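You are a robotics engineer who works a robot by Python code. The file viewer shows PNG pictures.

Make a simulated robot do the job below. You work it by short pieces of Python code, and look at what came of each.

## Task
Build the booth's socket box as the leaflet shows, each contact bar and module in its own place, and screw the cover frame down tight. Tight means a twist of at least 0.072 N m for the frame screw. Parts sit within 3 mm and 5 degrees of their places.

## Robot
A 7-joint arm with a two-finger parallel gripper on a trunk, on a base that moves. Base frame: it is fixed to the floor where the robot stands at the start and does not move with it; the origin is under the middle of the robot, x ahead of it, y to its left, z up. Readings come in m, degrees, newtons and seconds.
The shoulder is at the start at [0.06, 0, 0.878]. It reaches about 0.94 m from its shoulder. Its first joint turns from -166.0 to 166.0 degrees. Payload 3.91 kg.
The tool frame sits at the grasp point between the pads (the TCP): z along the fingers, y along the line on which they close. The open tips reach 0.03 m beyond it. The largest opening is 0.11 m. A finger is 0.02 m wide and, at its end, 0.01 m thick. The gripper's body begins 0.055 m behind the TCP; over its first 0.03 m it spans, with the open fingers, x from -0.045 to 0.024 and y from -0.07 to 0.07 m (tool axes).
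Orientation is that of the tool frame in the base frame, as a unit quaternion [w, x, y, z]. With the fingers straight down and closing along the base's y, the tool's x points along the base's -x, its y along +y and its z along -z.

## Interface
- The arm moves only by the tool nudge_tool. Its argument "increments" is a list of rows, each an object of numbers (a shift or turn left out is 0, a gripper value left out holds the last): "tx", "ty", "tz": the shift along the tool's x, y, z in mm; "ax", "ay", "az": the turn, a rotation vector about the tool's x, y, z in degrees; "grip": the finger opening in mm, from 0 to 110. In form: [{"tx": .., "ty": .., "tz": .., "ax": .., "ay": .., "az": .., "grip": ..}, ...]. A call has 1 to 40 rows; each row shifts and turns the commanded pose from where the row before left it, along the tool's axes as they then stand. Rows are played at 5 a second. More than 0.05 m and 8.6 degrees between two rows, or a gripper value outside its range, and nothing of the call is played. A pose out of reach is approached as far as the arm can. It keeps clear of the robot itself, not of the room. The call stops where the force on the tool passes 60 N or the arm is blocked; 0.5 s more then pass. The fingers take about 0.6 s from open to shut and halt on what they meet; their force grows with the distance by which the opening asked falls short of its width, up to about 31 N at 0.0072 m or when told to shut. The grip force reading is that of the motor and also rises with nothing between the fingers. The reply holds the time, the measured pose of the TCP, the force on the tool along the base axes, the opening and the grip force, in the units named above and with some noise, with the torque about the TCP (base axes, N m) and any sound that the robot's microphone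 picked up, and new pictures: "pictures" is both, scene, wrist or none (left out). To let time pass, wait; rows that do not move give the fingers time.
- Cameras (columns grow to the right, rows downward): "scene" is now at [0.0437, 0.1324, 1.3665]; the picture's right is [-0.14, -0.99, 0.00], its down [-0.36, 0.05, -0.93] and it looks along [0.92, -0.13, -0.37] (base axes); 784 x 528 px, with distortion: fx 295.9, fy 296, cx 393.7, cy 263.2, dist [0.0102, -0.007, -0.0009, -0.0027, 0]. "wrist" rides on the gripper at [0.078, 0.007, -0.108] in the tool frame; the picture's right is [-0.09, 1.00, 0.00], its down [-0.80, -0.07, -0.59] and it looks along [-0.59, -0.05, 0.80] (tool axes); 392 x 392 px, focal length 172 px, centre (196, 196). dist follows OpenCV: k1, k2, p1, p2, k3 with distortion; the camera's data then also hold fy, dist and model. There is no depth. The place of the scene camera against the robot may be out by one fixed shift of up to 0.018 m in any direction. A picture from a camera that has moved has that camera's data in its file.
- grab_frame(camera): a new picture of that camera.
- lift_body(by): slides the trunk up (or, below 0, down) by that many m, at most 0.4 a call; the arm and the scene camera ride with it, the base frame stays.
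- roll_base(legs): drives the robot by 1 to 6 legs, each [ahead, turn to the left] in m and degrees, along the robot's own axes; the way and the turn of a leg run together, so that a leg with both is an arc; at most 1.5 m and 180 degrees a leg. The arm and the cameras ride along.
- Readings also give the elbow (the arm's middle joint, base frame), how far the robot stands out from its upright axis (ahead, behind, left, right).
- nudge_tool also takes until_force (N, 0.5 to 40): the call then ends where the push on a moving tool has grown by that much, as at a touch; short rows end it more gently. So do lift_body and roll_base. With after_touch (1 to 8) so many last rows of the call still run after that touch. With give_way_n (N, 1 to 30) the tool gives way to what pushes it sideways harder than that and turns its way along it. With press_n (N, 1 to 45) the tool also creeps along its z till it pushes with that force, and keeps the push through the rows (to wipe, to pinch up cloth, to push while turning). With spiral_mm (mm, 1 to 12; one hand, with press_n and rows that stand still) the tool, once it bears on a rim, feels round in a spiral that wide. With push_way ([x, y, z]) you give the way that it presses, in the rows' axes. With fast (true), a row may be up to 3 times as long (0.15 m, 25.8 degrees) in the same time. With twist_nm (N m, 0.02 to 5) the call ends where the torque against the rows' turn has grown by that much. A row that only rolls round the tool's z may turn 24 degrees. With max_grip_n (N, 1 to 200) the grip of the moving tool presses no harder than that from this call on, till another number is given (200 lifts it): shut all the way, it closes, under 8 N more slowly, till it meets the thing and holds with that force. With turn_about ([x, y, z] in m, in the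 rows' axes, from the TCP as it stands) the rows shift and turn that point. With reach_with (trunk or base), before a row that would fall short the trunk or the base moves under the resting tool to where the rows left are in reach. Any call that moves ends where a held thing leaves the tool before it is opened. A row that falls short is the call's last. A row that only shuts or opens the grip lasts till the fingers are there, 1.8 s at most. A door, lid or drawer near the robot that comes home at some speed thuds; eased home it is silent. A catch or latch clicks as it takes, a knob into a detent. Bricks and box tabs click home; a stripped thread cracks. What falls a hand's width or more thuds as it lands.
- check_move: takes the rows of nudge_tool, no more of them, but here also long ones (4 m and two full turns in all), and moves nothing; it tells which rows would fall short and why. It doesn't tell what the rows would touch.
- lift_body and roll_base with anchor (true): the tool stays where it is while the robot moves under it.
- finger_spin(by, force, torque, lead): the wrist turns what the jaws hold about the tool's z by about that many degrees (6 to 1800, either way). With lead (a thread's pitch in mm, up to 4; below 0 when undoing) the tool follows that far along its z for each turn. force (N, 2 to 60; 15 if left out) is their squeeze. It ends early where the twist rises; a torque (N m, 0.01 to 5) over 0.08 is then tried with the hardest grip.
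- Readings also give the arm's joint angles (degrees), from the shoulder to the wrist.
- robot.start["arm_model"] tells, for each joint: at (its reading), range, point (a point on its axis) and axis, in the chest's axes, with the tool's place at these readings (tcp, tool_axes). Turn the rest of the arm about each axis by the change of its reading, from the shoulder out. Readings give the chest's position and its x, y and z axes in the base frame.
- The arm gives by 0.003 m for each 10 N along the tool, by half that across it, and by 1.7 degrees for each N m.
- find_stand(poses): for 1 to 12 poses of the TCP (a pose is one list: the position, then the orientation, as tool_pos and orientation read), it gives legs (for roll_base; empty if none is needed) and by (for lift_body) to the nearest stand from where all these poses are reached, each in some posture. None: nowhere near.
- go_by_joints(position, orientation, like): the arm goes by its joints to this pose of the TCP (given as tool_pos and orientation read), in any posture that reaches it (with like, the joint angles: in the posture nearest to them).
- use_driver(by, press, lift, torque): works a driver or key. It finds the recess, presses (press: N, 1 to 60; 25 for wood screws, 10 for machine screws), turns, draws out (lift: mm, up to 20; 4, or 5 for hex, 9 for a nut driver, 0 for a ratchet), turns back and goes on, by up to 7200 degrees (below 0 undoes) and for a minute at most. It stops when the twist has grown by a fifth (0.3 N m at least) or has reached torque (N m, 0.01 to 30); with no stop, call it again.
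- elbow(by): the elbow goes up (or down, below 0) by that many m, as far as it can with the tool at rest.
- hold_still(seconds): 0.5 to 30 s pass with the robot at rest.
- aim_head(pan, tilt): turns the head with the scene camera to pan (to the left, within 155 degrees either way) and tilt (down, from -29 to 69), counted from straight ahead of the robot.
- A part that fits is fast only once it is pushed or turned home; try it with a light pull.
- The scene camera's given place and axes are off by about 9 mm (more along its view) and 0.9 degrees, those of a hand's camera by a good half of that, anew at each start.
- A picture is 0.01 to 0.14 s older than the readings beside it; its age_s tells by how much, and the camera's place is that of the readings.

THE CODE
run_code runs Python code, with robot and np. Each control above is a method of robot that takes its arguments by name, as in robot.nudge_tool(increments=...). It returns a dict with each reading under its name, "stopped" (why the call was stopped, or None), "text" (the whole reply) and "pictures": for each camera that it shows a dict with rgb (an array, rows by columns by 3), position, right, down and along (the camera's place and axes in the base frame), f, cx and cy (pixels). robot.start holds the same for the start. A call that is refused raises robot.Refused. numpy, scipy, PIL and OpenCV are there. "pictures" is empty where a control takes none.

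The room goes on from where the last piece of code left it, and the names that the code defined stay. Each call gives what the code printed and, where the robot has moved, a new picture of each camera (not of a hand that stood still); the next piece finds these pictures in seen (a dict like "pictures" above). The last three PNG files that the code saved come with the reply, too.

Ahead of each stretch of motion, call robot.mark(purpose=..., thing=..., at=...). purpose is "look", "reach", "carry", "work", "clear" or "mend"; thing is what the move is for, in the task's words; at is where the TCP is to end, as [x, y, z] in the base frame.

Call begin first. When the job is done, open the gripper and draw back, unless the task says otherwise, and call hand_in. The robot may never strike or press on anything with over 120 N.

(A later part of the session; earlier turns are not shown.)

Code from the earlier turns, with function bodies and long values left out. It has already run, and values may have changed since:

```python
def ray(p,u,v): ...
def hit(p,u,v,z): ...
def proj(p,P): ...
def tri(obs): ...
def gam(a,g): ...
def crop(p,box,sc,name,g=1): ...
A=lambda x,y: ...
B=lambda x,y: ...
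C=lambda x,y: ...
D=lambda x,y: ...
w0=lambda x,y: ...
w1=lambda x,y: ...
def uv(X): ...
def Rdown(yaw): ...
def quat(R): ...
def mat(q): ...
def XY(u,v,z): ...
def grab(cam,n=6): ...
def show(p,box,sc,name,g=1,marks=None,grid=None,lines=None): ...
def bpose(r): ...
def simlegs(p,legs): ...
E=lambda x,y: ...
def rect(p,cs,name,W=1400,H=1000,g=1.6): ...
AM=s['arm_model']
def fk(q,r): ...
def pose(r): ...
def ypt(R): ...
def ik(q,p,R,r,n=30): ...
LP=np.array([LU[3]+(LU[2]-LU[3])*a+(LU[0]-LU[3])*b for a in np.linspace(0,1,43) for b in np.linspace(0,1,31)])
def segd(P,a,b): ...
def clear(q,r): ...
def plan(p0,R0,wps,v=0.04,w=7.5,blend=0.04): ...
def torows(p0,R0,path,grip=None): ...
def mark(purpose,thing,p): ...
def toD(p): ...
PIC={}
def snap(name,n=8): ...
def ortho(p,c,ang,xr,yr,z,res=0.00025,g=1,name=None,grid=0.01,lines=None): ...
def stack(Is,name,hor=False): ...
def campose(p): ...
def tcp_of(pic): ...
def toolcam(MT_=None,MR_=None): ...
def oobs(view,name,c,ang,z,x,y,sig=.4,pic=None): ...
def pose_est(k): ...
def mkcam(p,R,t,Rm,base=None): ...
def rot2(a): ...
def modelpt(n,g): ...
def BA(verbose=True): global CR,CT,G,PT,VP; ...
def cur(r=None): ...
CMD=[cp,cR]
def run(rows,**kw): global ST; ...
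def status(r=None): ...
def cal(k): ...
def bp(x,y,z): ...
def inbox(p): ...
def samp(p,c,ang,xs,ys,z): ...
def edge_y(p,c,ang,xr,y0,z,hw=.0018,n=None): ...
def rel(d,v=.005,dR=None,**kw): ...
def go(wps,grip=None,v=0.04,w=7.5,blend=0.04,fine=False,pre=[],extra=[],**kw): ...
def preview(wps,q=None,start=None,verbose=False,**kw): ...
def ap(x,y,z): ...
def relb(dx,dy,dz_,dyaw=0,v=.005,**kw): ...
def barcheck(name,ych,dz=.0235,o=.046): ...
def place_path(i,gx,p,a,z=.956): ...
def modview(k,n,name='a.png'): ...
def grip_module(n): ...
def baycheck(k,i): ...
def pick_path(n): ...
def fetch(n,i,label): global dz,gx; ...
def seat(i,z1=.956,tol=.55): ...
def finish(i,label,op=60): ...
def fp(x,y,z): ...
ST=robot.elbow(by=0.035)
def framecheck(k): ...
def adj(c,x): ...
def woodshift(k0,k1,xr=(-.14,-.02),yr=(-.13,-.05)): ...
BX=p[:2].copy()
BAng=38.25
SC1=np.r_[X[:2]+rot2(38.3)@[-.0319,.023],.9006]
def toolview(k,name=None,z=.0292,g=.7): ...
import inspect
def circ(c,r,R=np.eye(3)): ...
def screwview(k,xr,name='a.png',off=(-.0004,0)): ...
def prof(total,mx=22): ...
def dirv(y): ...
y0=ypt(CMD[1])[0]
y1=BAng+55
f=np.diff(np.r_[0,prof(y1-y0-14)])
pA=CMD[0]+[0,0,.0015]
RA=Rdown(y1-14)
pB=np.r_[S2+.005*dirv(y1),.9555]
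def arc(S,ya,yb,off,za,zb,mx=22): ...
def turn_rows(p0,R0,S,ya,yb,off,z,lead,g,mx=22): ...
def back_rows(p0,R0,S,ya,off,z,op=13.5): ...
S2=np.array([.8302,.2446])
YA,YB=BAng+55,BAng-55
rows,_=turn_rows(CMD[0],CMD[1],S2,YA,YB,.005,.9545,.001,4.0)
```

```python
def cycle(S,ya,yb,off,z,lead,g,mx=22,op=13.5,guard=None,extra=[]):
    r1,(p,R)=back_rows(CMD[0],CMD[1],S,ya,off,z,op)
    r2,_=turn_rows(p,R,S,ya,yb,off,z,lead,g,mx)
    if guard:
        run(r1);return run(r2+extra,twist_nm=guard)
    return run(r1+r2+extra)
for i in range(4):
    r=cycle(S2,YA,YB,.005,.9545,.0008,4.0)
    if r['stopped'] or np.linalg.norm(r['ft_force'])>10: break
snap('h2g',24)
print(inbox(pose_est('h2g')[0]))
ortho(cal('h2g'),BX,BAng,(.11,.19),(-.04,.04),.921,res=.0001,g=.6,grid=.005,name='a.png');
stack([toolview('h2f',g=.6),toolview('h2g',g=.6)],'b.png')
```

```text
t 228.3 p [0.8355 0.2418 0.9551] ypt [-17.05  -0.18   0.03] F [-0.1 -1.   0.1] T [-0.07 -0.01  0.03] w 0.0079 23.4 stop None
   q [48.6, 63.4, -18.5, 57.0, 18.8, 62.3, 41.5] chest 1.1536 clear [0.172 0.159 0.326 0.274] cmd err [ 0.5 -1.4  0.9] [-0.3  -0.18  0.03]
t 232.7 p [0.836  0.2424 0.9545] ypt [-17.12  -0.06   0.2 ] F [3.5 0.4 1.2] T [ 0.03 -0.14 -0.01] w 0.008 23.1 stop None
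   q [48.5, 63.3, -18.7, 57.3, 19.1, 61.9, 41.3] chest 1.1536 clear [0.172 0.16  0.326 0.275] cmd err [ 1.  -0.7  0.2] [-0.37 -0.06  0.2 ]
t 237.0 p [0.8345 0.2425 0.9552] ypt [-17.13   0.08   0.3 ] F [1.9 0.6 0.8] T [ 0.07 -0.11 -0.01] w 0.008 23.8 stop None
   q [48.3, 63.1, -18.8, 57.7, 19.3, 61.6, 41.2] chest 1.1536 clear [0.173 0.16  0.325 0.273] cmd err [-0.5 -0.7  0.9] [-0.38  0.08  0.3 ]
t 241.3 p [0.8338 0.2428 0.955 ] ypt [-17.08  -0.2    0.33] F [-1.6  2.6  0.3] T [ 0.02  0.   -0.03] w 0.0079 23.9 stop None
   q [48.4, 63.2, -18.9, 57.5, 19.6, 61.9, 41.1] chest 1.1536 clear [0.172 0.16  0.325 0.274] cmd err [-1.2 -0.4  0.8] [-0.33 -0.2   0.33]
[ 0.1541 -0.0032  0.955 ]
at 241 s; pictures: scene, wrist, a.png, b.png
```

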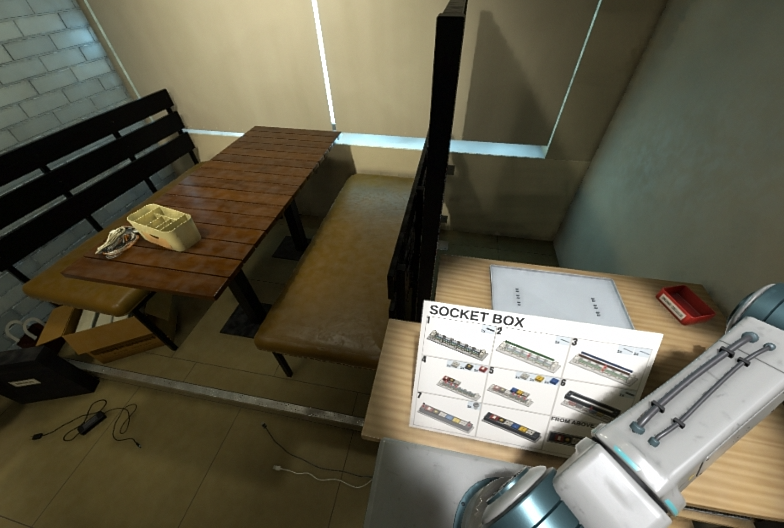

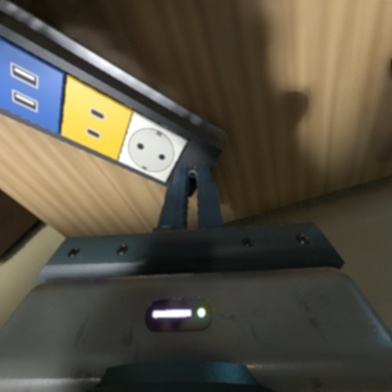

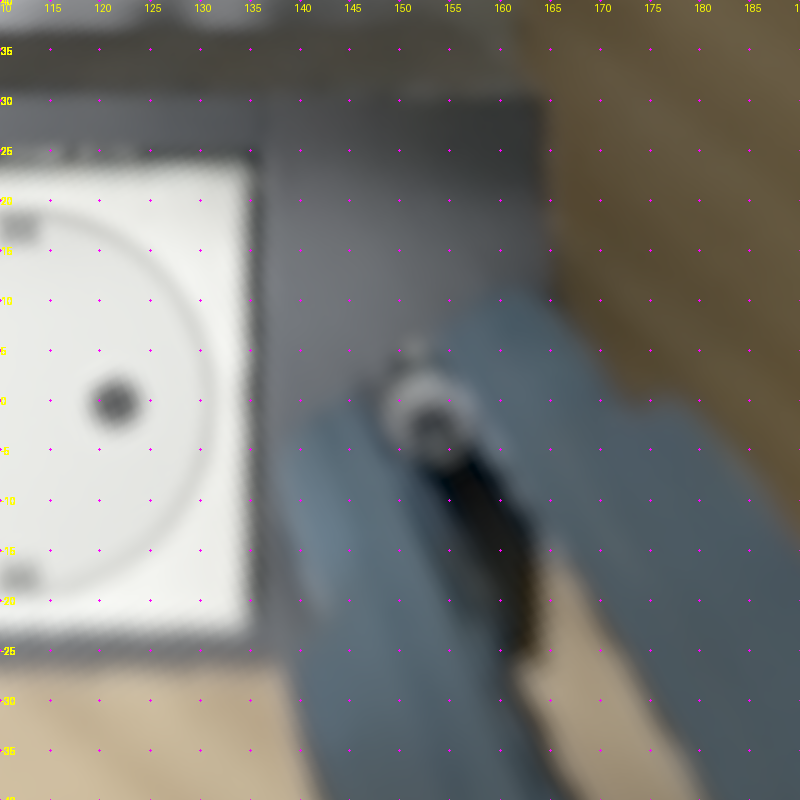

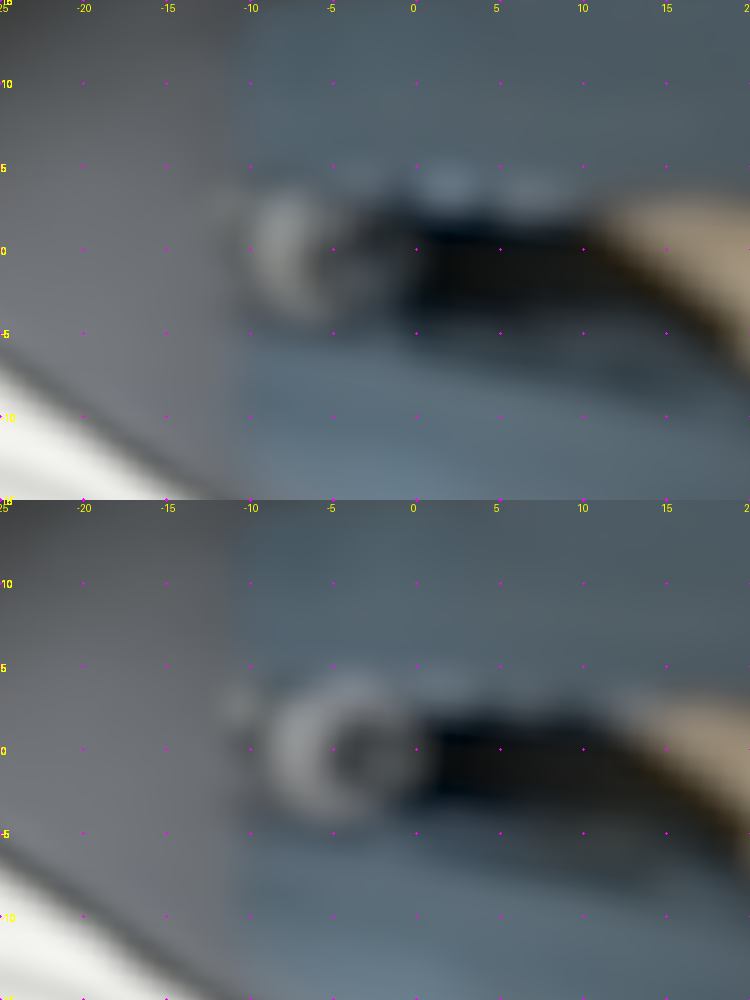

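```python
run([{'tz':-1.3},{'tz':-1.4},{'tz':0},{'tz':0}])
snap('h2h',24)
stack([toolview('h2g',g=.6),toolview('h2h',g=.6)],'b.png')
```

```text
t 242.2 p [0.834  0.243  0.9548] ypt [-17.01  -0.25   0.26] F [ 0.3  2.5 -4.3] T [ 0.08 -0.01 -0.04] w 0.0079 23.5 stop None
   q [48.4, 63.1, -18.8, 57.7, 19.5, 61.9, 41.0] chest 1.1534 clear [0.172 0.16  0.326 0.274] cmd err [-1.  -0.2 -2.2] [-0.26 -0.25  0.26]
    {'mean force': [2.35, 2.41, -4.96]}
at 242 s; pictures: scene, wrist, b.png
```

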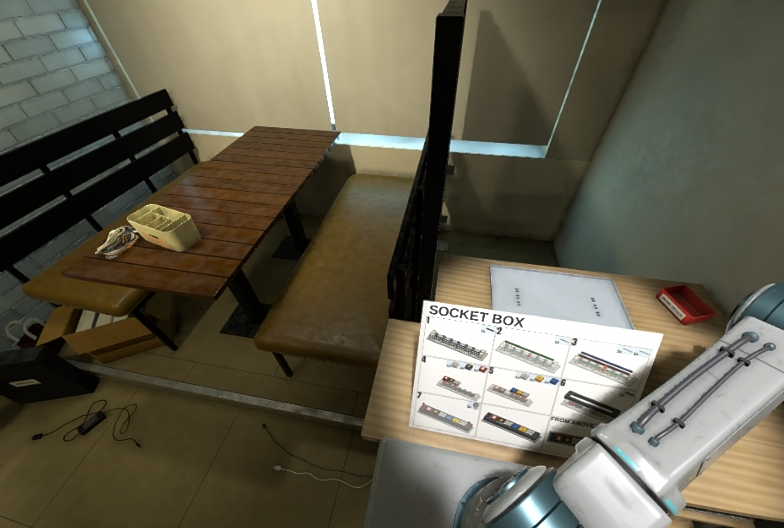

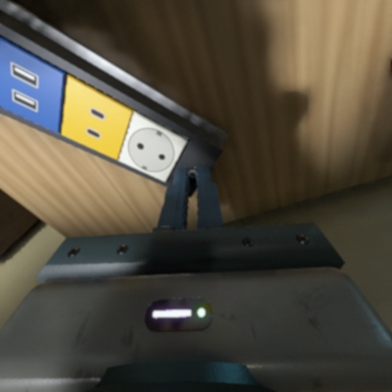

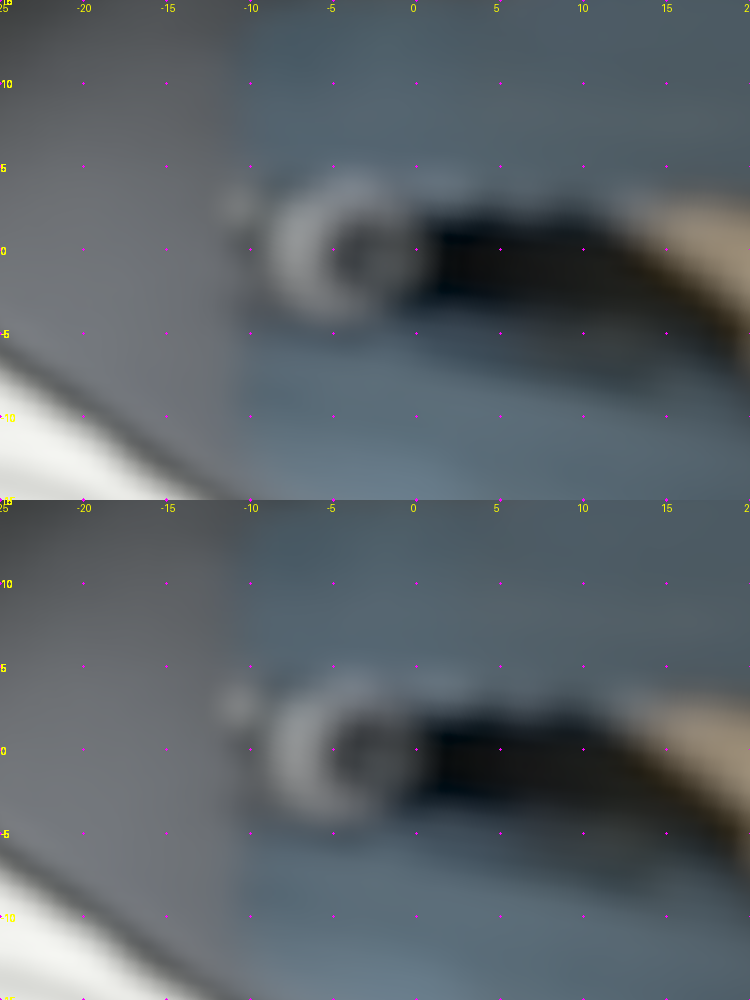

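```python
print(SC1, LP.shape, LP.min(0),LP.max(0))
q0=PIC['h2c']['st']['joint angles']
for yaw in [0,20,38.3]:
    R=Rdown(yaw)
    wps=[(np.r_[CMD[0][:2],.975],CMD[1]),(np.array([.66,.305,.975]),R),(np.r_[SC1[:2]+[.01,0],.965],R),(np.r_[SC1[:2],.93],R)]
    q=preview(wps,q=q0);print(yaw,clear(q,ST).round(3))
# hand clearance at near hole
H1=bp(-.156,0,.953)
def handpts(p,R):
    P=[]
    for z in np.linspace(-.055,-.085,4):
        for x in np.linspace(-.045,.024,6):
            for y in np.linspace(-.07,.07,11): P.append([x,y,z])
    for z in np.linspace(-.085,-.135,4):
        for x in np.linspace(.05,.097,4):
            for y in np.linspace(-.045,.045,7): P.append([x,y,z])
    return p+np.array(P)@R.T
from scipy.spatial import cKDTree
T=cKDTree(LP)
for yaw in range(-180,181,15):
    R=Rdown(yaw);o=[]
    for off in (0,-.005):
        d=T.query(handpts(H1+np.r_[off*dirv(yaw),0],R))[0];o+=[d[:264].min(),d[264:].min()]
    print(yaw,np.round(o,3))
```

```text
[0.5886 0.3028 0.9006] (1333, 3) [0.0967 0.0357 0.8812] [0.5174 0.1876 1.1469]
10 rows; min clear [0.153 0.097 0.139 0.147] q [ 16.  50. -29.  98.  34.  42.  28.] elbow [0.372 0.163 1.375] margin [122.  53. 113.  49. 130.  49. 138.]
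0 [0.198 0.097 0.139 0.162]
10 rows; min clear [0.153 0.096 0.139 0.123] q [ 18.  49. -26.  98.  30.  41.  11.] elbow [0.382 0.156 1.379] margin [122.  53. 113.  49. 130.  49. 138.]
20 [0.204 0.096 0.139 0.139]
13 rows; min clear [0.153 0.096 0.139 0.105] q [ 21.  48. -22.  98.  26.  40.  -4.] elbow [0.392 0.149 1.383] margin [122.  53. 113.  49. 130.  49. 138.]
38.3 [0.208 0.096 0.139 0.119]
-180 [0.027 0.124 0.032 0.129]
-165 [0.011 0.11  0.016 0.114]
-150 [0.013 0.093 0.011 0.098]
-135 [0.017 0.076 0.017 0.08 ]
-120 [0.019 0.059 0.019 0.061]
-105 [0.015 0.043 0.014 0.044]
-90 [0.025 0.028 0.02  0.028]
-75 [0.04  0.007 0.035 0.004]
-60 [0.051 0.005 0.047 0.005]
-45 [0.059 0.006 0.055 0.005]
-30 [0.062 0.006 0.057 0.003]
-15 [0.059 0.004 0.054 0.004]
0 [0.048 0.021 0.043 0.021]
15 [0.031 0.036 0.026 0.036]
30 [0.017 0.049 0.014 0.051]
45 [0.018 0.063 0.017 0.066]
60 [0.018 0.079 0.019 0.082]
75 [0.013 0.093 0.014 0.097]
90 [0.008 0.107 0.011 0.111]
105 [0.021 0.12  0.026 0.124]
120 [0.033 0.131 0.037 0.135]
135 [0.04  0.139 0.045 0.144]
150 [0.042 0.142 0.047 0.146]
165 [0.038 0.136 0.043 0.141]
180 [0.027 0.124 0.032 0.129]
at 242 s; pictures: none, as the robot has not moved
```

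```python
R=Rdown(38.3)
mark('reach','frame screw',np.r_[SC1[:2],.931])
wps=[(np.r_[CMD[0][:2],.985],CMD[1]),(np.array([.70,.295,.985]),Rdown(15)),(np.r_[SC1[:2]+[.012,0],.962],R),(np.r_[SC1[:2]+[-.0004,0],.940],R)]
go(wps,pre=[{'grip':18}],v=.04,w=8,blend=.03)
snap('s1a',16)
w=cal('s1a')
ortho(w,SC1[:2],38.3,(-.02,.025),(-.015,.015),.9008,res=.00006,g=.6,grid=.005,name='a.png');
print(rot2(-38.3)@(pose_est('s1a')[0][:2]-SC1[:2]))
```

```text
t 245.7 p [0.5875 0.3026 0.9409] ypt [38.15  0.15  0.2 ] F [-0.6  0.4 -0.1] T [-0.02 -0.02 -0.01] w 0.0181 0.1 stop None
   q [31.6, 44.6, -6.9, 97.8, 7.9, 37.8, 9.7] chest 1.1535 clear [0.23  0.098 0.137 0.113] cmd err [-0.7 -0.3  0.9] [-0.15  0.15  0.2 ]
[-0.001   0.0004]
at 246 s; pictures: scene, wrist, a.png
```

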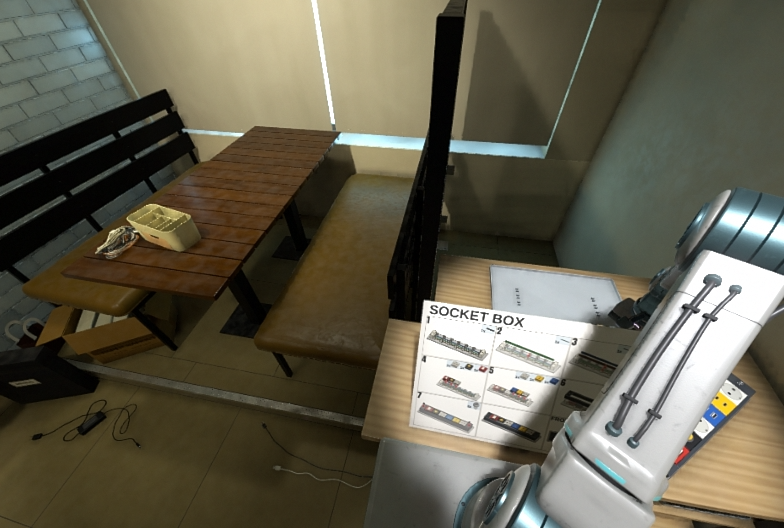

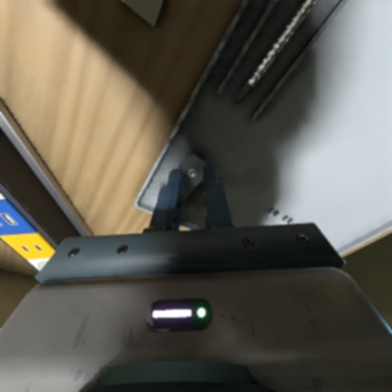

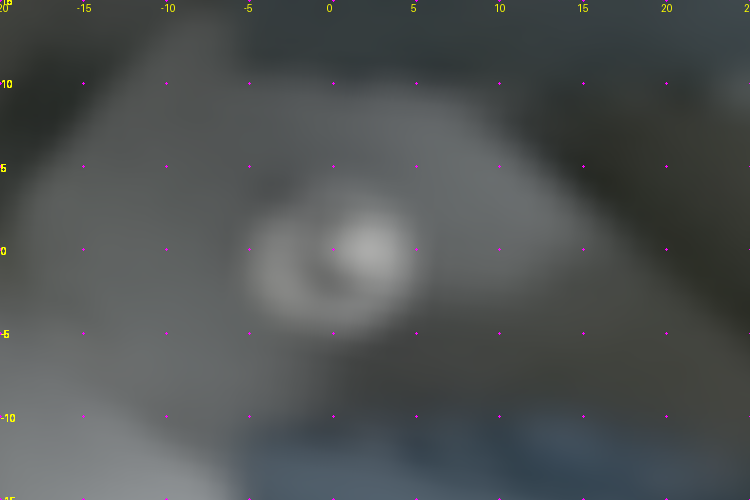

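```python
d=np.r_[rot2(38.3)@[.0008,-.0011],-.006]
go([(CMD[0]+d,CMD[1]),(CMD[0]+d+[0,0,-.008],CMD[1])],v=.002,blend=.001,until_force=3)
snap('s1b',16);toolview('s1b','a.png',g=.6);
```

```text
t 248.1 p [0.5894 0.3028 0.93  ] ypt [38.12  0.18  0.23] F [0.3 1.1 1.8] T [ 0.01 -0.    0.  ] w 0.0181 0.1 stop stopped in row 9: the force on the tool changed by as much as was asked; the commanded pose now lies on the row's line, as far along as the tool got
   q [31.8, 45.8, -6.7, 97.7, 8.1, 36.7, 9.5] chest 1.1535 clear [0.225 0.092 0.137 0.118] cmd err [-0.1  0.3  4. ] [-0.18  0.18  0.23]
    {'stopped in row 9': "the force on the tool changed by as much as was asked; the commanded pose now lies on the row's line, as far along as the tool got"}
at 248 s; pictures: scene, wrist, a.png
```

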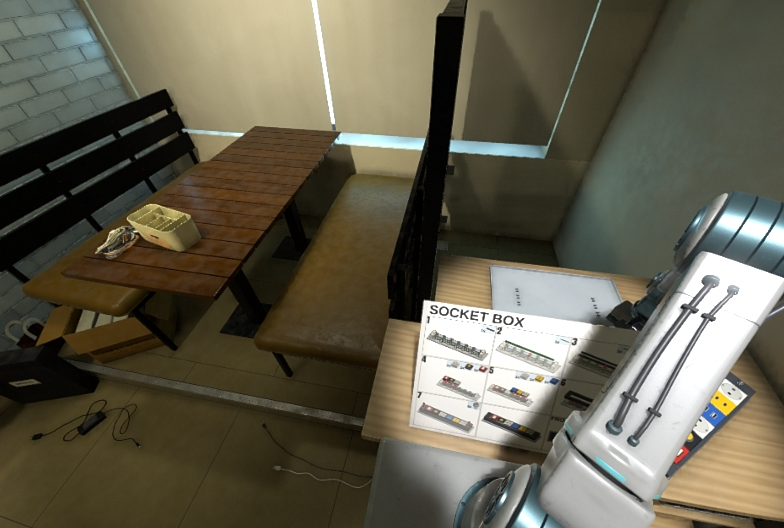

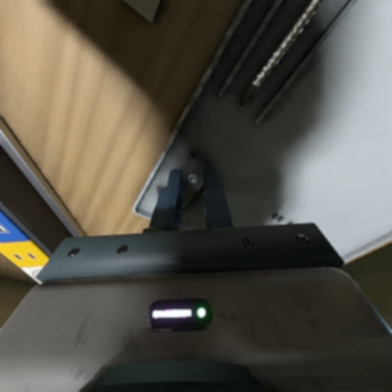

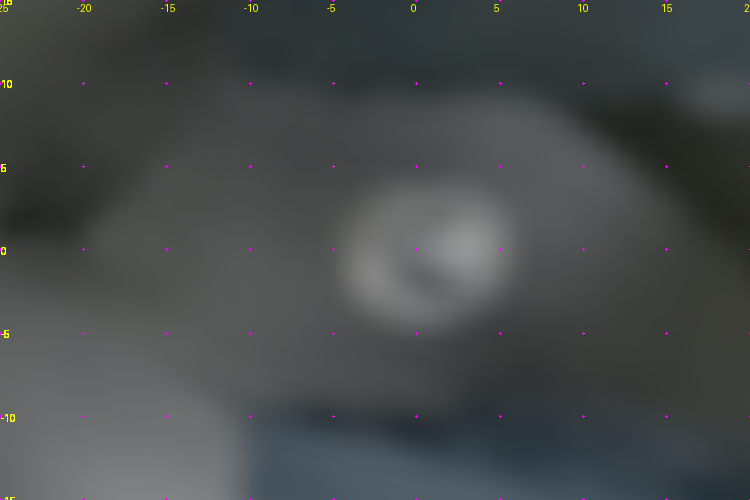

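```python
run([{'tx':-.3,'ty':-.3,'tz':-.7},{'grip':0}])
H1=bp(-.1559,0,.985)
mark('carry','frame screw',np.r_[H1[:2],.958])
go([(CMD[0]+[0,0,.03],CMD[1])],v=.012)
snap('s1c',16);stack([toolview('c0',g=.6),toolview('s1c',g=.6)],'a.png')
wps=[(np.array([.62,.303,.985]),Rdown(40)),(np.array([.68,.27,.995]),Rdown(48)),(np.array([.68,.12,.995]),Rdown(64)),(np.array([.635,.055,.992]),Rdown(72)),(H1,Rdown(75))]
preview(wps)
for p,R in plan(CMD[0],CMD[1],wps,.035,7.5,.04):
    d=T.query(handpts(p,R))[0];print(p,d[:264].min().round(3),d[264:].min().round(3))
```

```text
t 248.7 p [0.5894 0.3028 0.9301] ypt [38.12  0.18  0.23] F [-0.8 -1.   0.9] T [-0.01 -0.01  0.01] w 0.0076 30.9 stop None
   q [31.8, 45.8, -6.7, 97.7, 8.1, 36.7, 9.5] chest 1.1535 clear [0.225 0.092 0.137 0.118] cmd err [-0.5  0.4  0.2] [-0.18  0.18  0.23]
t 250.1 p [0.5899 0.3015 0.9605] ypt [38.14  0.23  0.23] F [0.1 0.5 0.1] T [-0.02 -0.01 -0.02] w 0.0076 31.0 stop None
   q [31.5, 42.5, -7.3, 97.7, 7.6, 39.9, 9.7] chest 1.1535 clear [0.238 0.109 0.137 0.102] cmd err [-0.  -0.9  0.7] [-0.16  0.23  0.23]
12 rows; min clear [0.24  0.117 0.079 0.098] q [ 61.  23.   1. 132.  -1.  26. -43.] elbow [ 0.43  -0.043  1.489] margin [101.  75. 140.  15. 157.  68. 128.]
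[0.6004 0.3026 0.9686] 0.141 0.055
[0.6221 0.3001 0.9833] 0.151 0.066
[0.6514 0.2857 0.9902] 0.16 0.074
[0.6731 0.2645 0.9938] 0.156 0.073
[0.68   0.2344 0.995 ] 0.136 0.071
[0.68   0.2001 0.995 ] 0.113 0.073
[0.68   0.1658 0.995 ] 0.097 0.084
[0.6772 0.1324 0.9948] 0.089 0.102
[0.666  0.1016 0.9941] 0.079 0.109
[0.6475 0.0731 0.9928] 0.072 0.115
[0.6223 0.0556 0.99  ] 0.052 0.117
[0.5999 0.0537 0.9867] 0.03 0.111
[0.5883 0.0533 0.985 ] 0.018 0.109
at 250 s; pictures: scene, wrist, a.png
```

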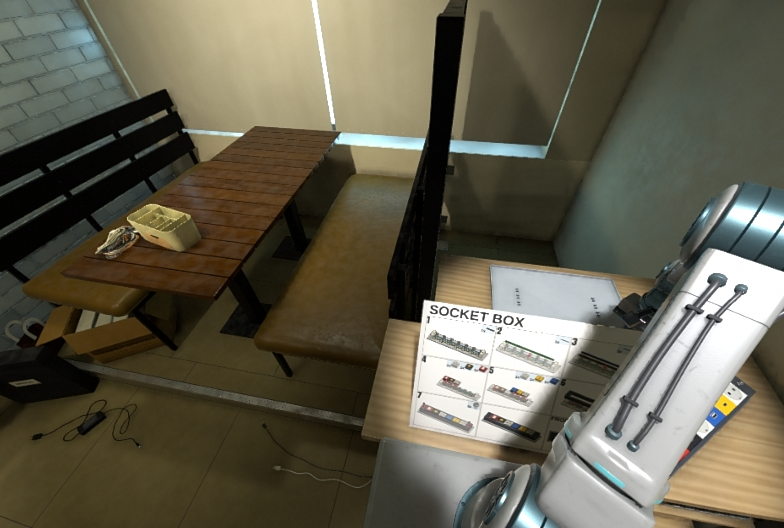

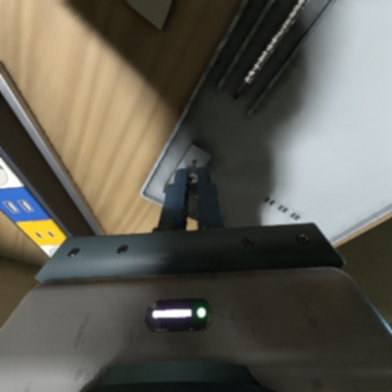

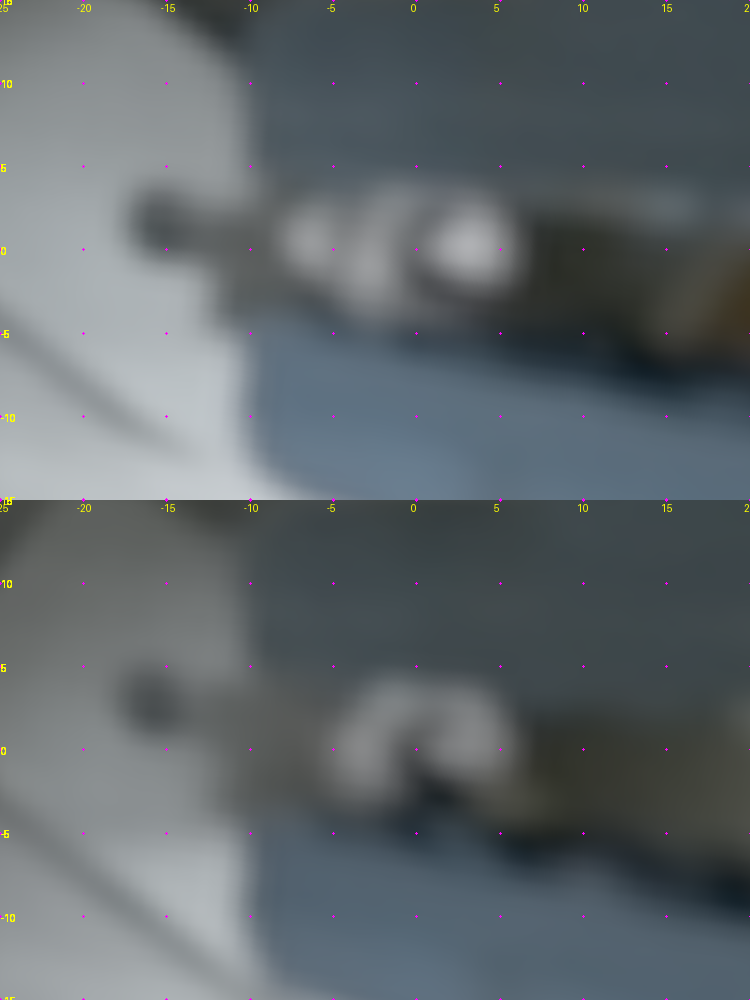

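```python
go(wps,v=.035,blend=.04)
snap('h1a',24)
w=cal('h1a')
edge=LP[LP[:,0]>.514]
show(PIC['h1a'],(0,0,392,392),2.5,'b.png',g=.7,marks=[m for m,P in zip(proj(w,edge),edge) if (P-w['position'])@w['along']>.02])
print(inbox(pose_est('h1a')[0]))
ortho(w,BX,BAng,(-.19,-.11),(-.04,.04),.921,res=.0001,g=.6,grid=.005,name='c.png');
stack([toolview('h2a',g=.6),toolview('h1a',g=.6)],'a.png')
```

```text
t 253.1 p [0.5878 0.0535 0.9849] ypt [74.57 -0.17  0.02] F [-1. -0.  1.] T [ 0.02 -0.03  0.02] w 0.0076 31.2 stop None
   q [61.0, 22.8, 0.9, 131.6, -0.4, 25.7, -43.9] chest 1.1535 clear [0.283 0.156 0.079 0.158] cmd err [-0.6  0.2 -0.1] [-0.43 -0.17  0.02]
[-0.1562  0.0005  0.9849]
at 253 s; pictures: scene, wrist, b.png, c.png, a.png
```

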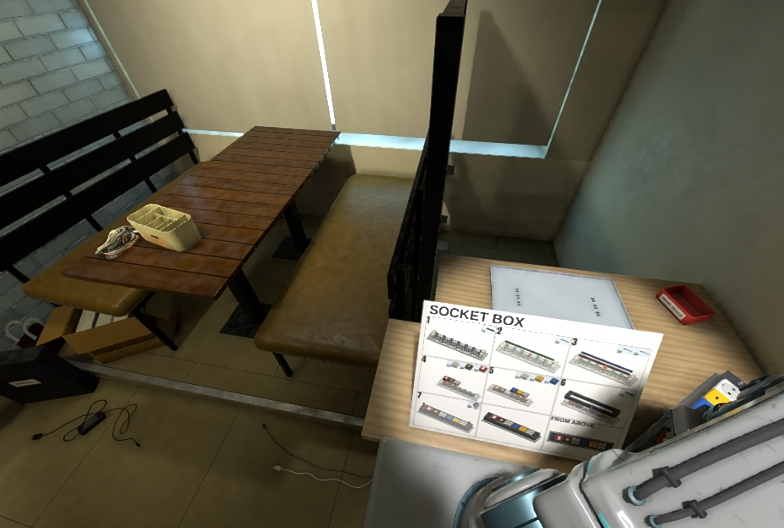

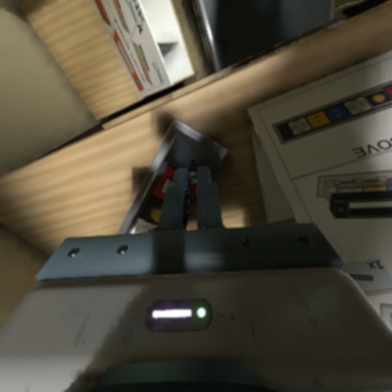

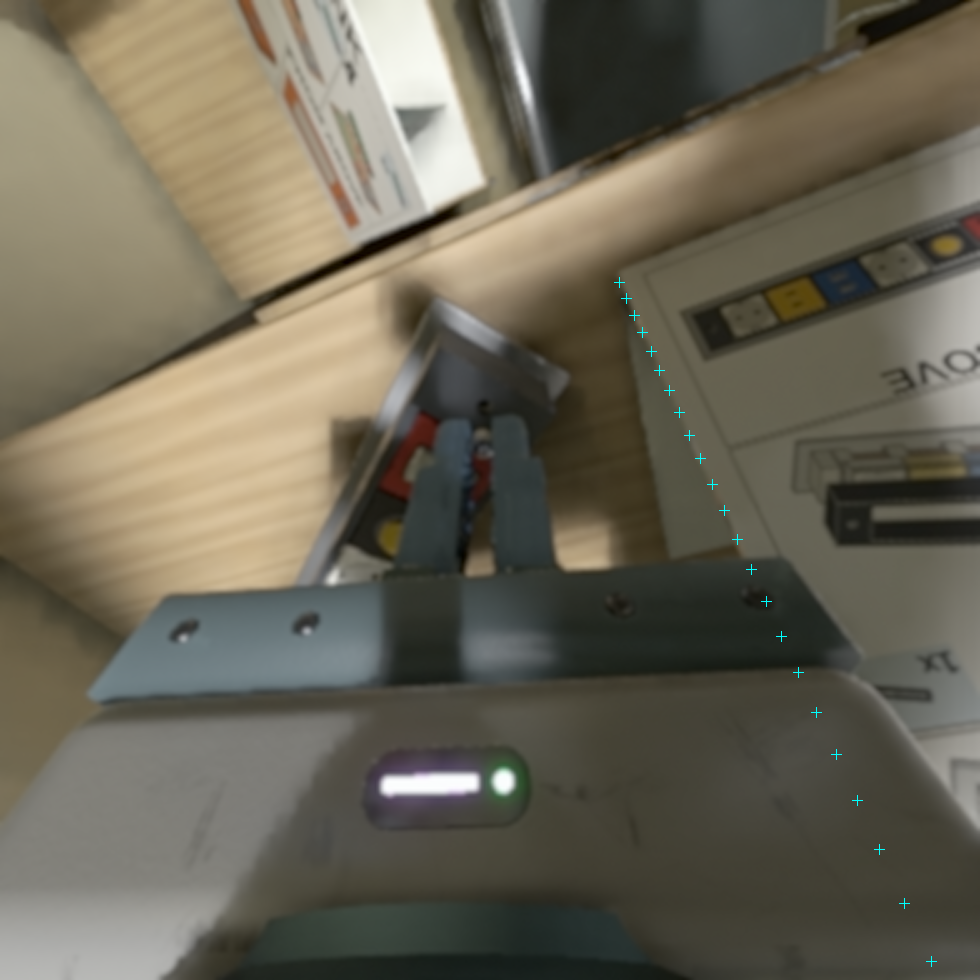

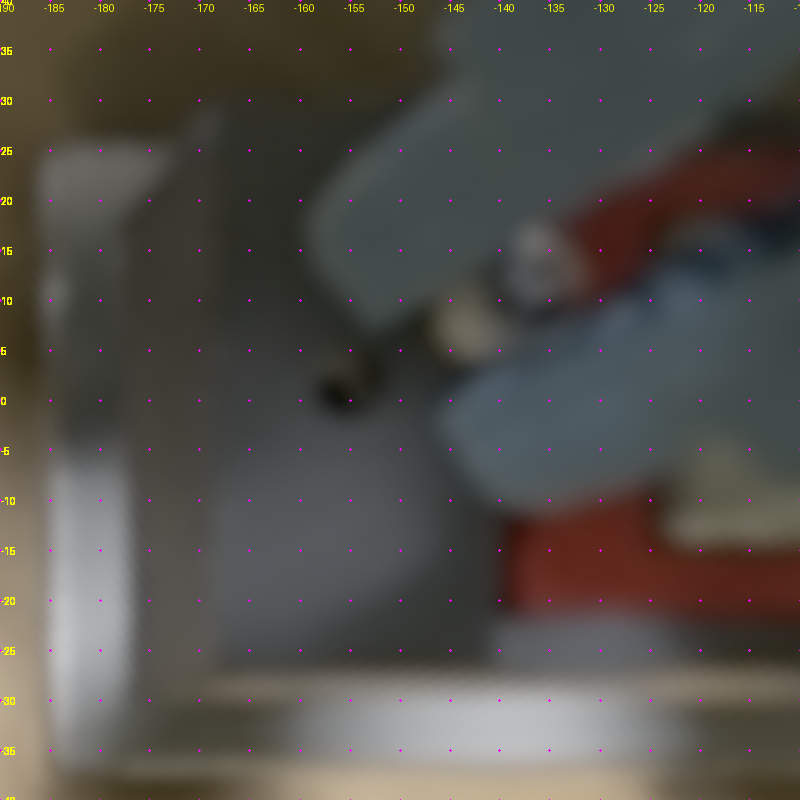

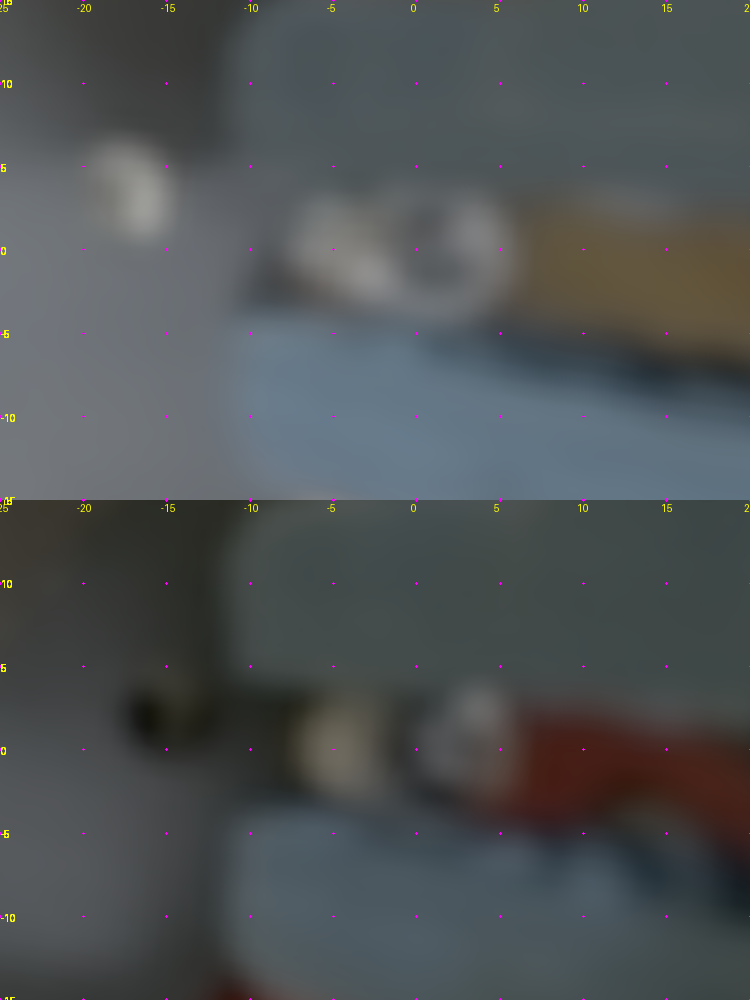

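```python
relb(.7,.6,-19,v=.012)
snap('h1b',24)
screwview('h1b',(-.175,-.13))
ortho(cal('h1b'),BX,BAng,(-.19,-.11),(-.04,.04),.921,res=.0001,g=.5,grid=.005,name='c.png');
```

```text
t 254.2 p [0.5882 0.0544 0.966 ] ypt [74.5  -0.21  0.04] F [ 0.3  0.5 -0.2] T [ 0.01 -0.07 -0.02] w 0.0076 31.0 stop None
   q [60.8, 25.7, 0.8, 131.7, -0.4, 22.8, -43.6] chest 1.1535 clear [0.283 0.147 0.076 0.149] cmd err [-0.4  0.2  0. ] [-0.5  -0.21  0.04]
tcp in box [-0.1554  0.001   0.966 ] [74.5007 -0.2069  0.0409]
at 254 s; pictures: scene, wrist, a.png, c.png
```

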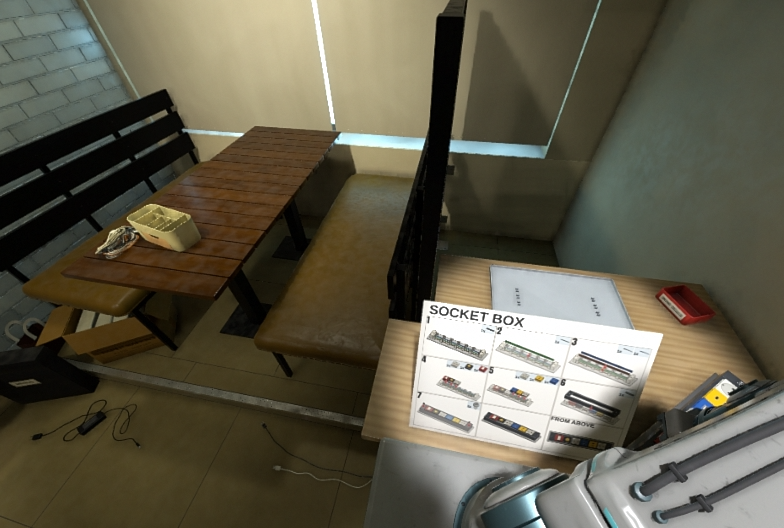

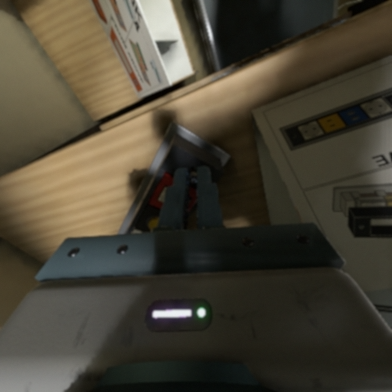

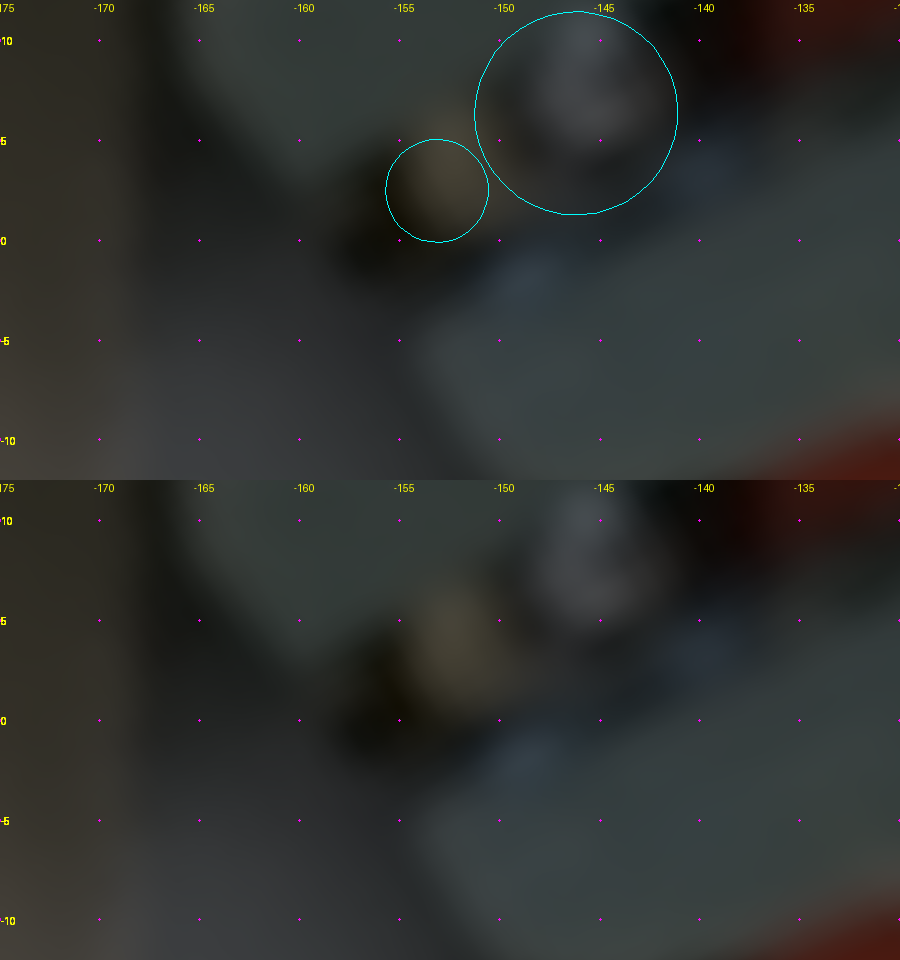

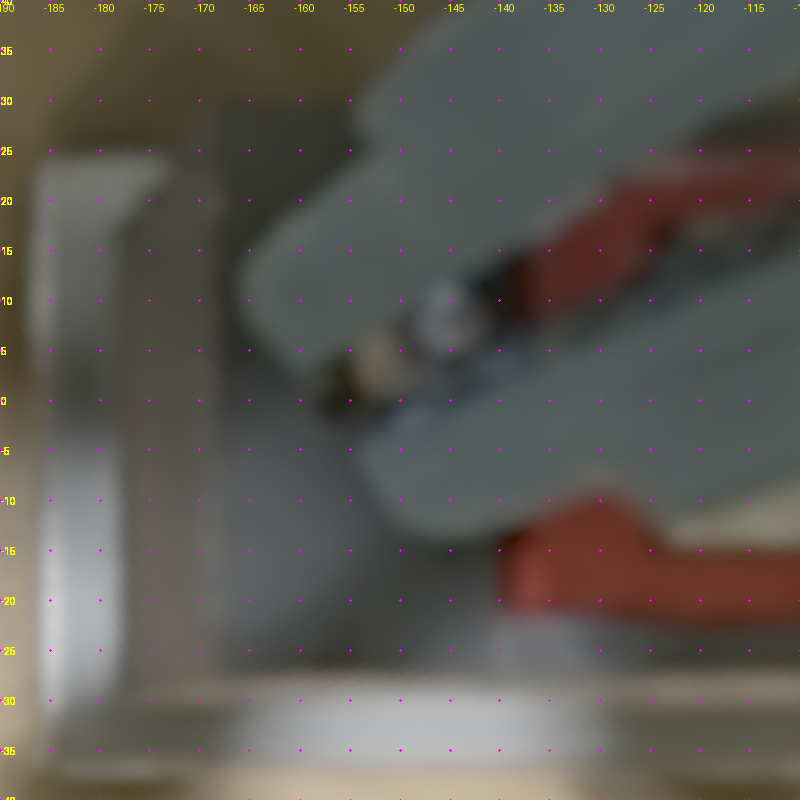

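```python
d=np.r_[rot2(BAng)@[-.0004,-.0003],-.002]
go([(CMD[0]+d,CMD[1]),(CMD[0]+d+[0,0,-.012],CMD[1])],v=.0012,blend=.001,until_force=2.5)
snap('h1c',16);screwview('h1c',(-.175,-.13));print(CMD[0])
```

```text
t 256.8 p [0.5878 0.0537 0.9565] ypt [74.5  -0.17  0.01] F [0.8 0.4 0.3] T [-0.01  0.01  0.02] w 0.0076 31.2 stop stopped in row 11: the force on the tool changed by as much as was asked; the commanded pose now lies on the row's line, as far along as the tool got
   q [60.8, 27.2, 0.7, 131.9, -0.5, 21.1, -43.6] chest 1.1535 clear [0.283 0.143 0.074 0.144] cmd err [-0.6 -0.1  4.5] [-0.5  -0.17  0.01]
    {'stopped in row 11': "the force on the tool changed by as much as was asked; the commanded pose now lies on the row's line, as far along as the tool got"}
tcp in box [-0.1561  0.0006  0.9565] [74.5018 -0.1673  0.0102]
[0.5884 0.0538 0.9563]
at 257 s; pictures: scene, wrist, a.png
```

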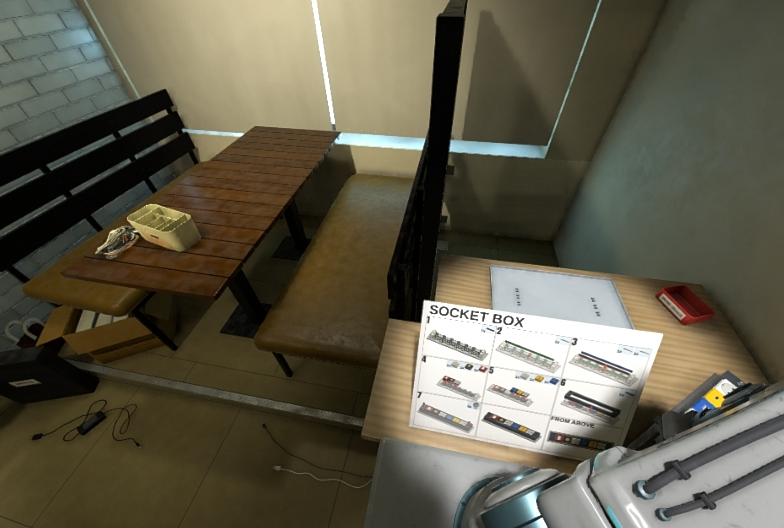

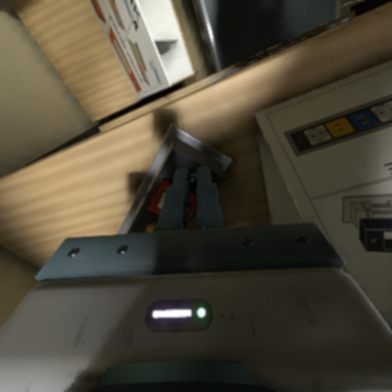

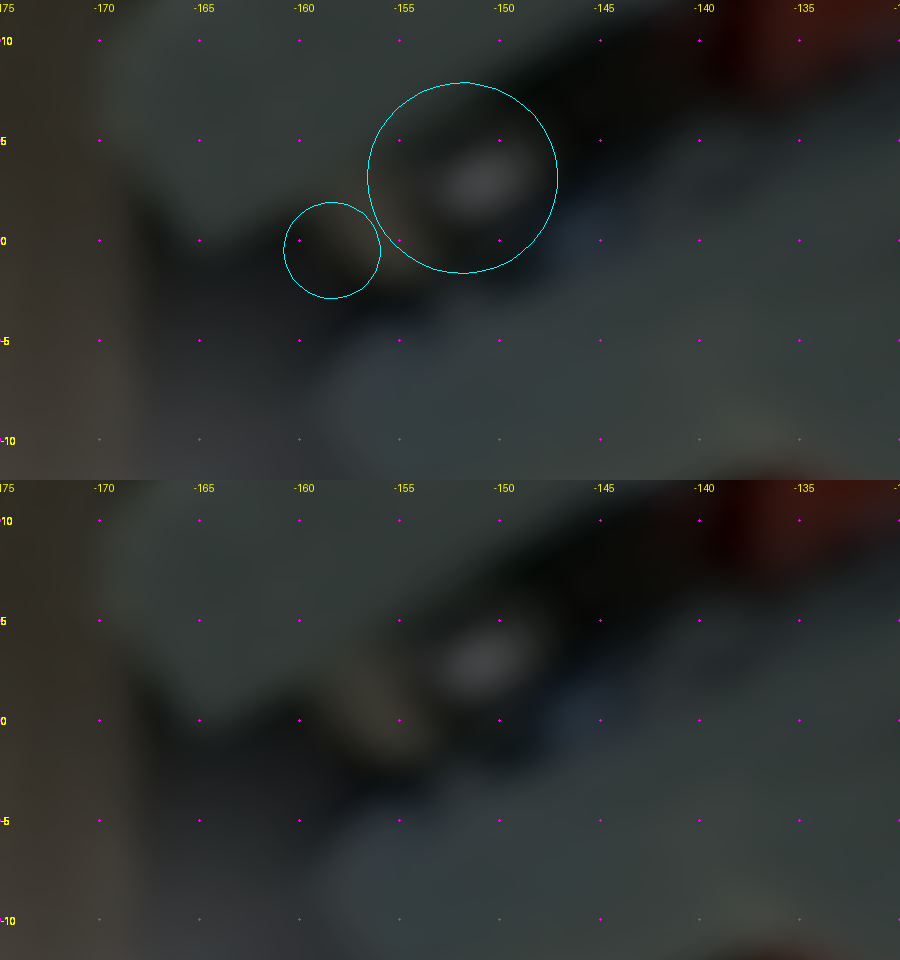

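```python
mark('work','frame screw',np.r_[CMD[0][:2],.953])
S1=CMD[0][:2]+.0004*dirv(75)
path=arc(S1,75,2,.0004,CMD[0][2]-.0008,CMD[0][2]-.0011,20)
run(torows(CMD[0],CMD[1],path),twist_nm=.12)
snap('h1d',16)
ortho(cal('h1d'),BX,BAng,(-.19,-.11),(-.04,.04),.921,res=.0001,g=.5,grid=.005,name='c.png');
print(inbox(pose_est('h1d')[0]))
```

```text
t 258.2 p [0.5878 0.0544 0.9563] ypt [ 1.61 -0.02  0.22] F [ 0.  -1.5  3.1] T [-0.03  0.03  0.  ] w 0.0076 31.3 stop None
   q [44.9, 28.2, -17.3, 132.0, 22.5, 22.3, 7.8] chest 1.1535 clear [0.283 0.142 0.073 0.07 ] cmd err [-1.1  0.2  1.1] [-0.38 -0.02  0.22]
[-0.1557  0.0012  0.9563]
at 258 s; pictures: scene, wrist, c.png
```

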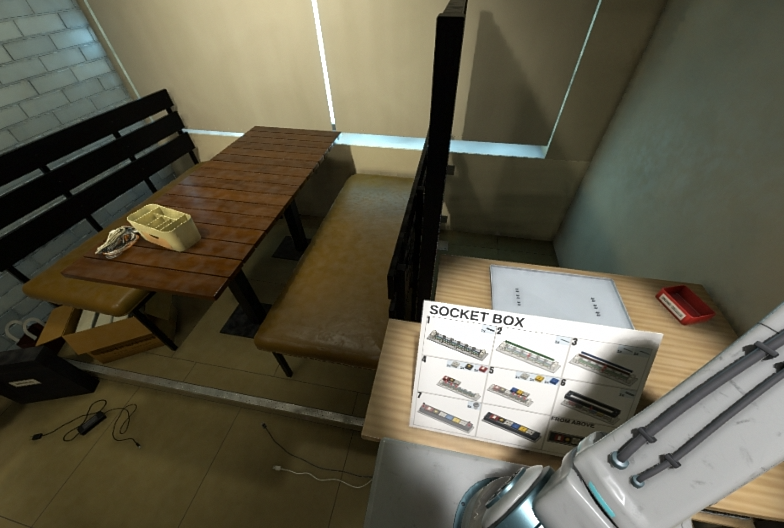

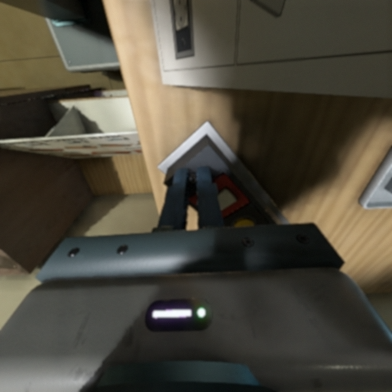

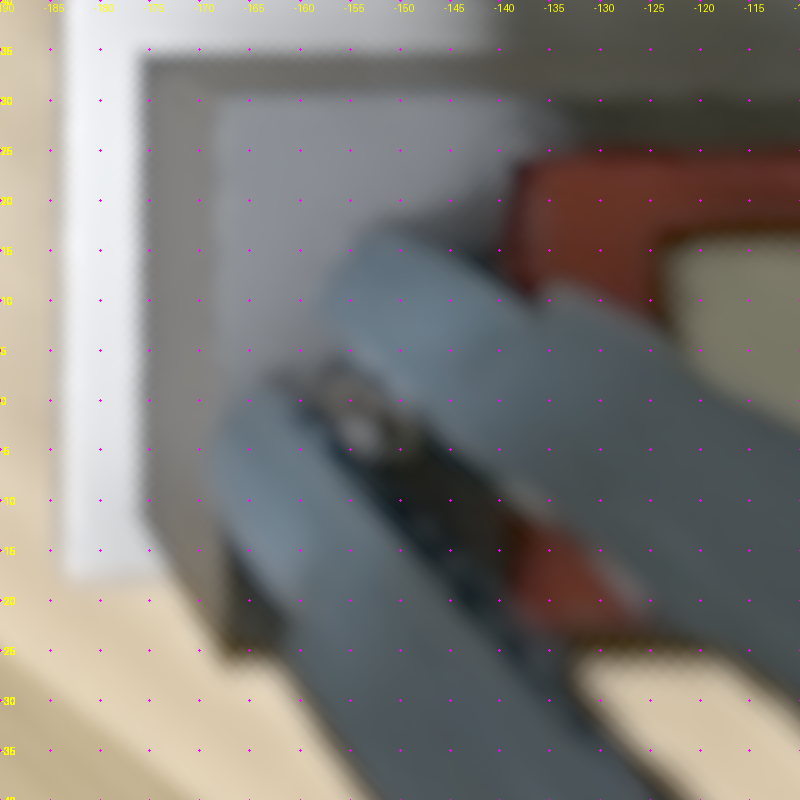

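```python
def back_rows(p0,R0,S,ya,off,z,op=13.5):
    y0=ypt(R0)[0];path=arc(S,y0,ya,off,p0[2],z,23.9)
    d=np.r_[p0[:2]-(S+off*dirv(y0)),0];n=len(path)
    path=[(p+d*max(0,1-(i+1)/3),R) for i,(p,R) in enumerate(path)]
    return [{'grip':op}]+torows(p0,R0,path),path[-1]
S1=np.array([.5883,.0540])
for i in range(3):
    r=cycle(S1,95,2,-.005,.9548,.0008,4.0,mx=23.9,extra=[{'tz':-1.4},{'tz':-1.4},{'tz':0},{'tz':0}] if i==2 else [])
    if r['stopped'] or np.linalg.norm(r['ft_force'])>10: break
snap('h1e',16)
ortho(cal('h1e'),BX,BAng,(-.19,-.11),(-.04,.04),.921,res=.0001,g=.5,grid=.005,name='c.png');
print(inbox(pose_est('h1e')[0]))
stack([toolview('h1d',g=.5),toolview('h1e',g=.5)],'a.png')
```

```text
Traceback (most recent call last):
  File "code102", line 8, in <module>
    r=cycle(S1,95,2,-.005,.9548,.0008,4.0,mx=23.9,extra=[{'tz':-1.4},{'tz':-1.4},{'tz':0},{'tz':0}] if i==2 else [])
  File "code92", line 6, in cycle
    return run(r1+r2+extra)
  File "code25", line 11, in run
    ST=robot.nudge_tool(increments=rows,**kw)
Refused: row 2 steps farther than a row can; nothing moved
at 258 s; pictures: scene, wrist
```

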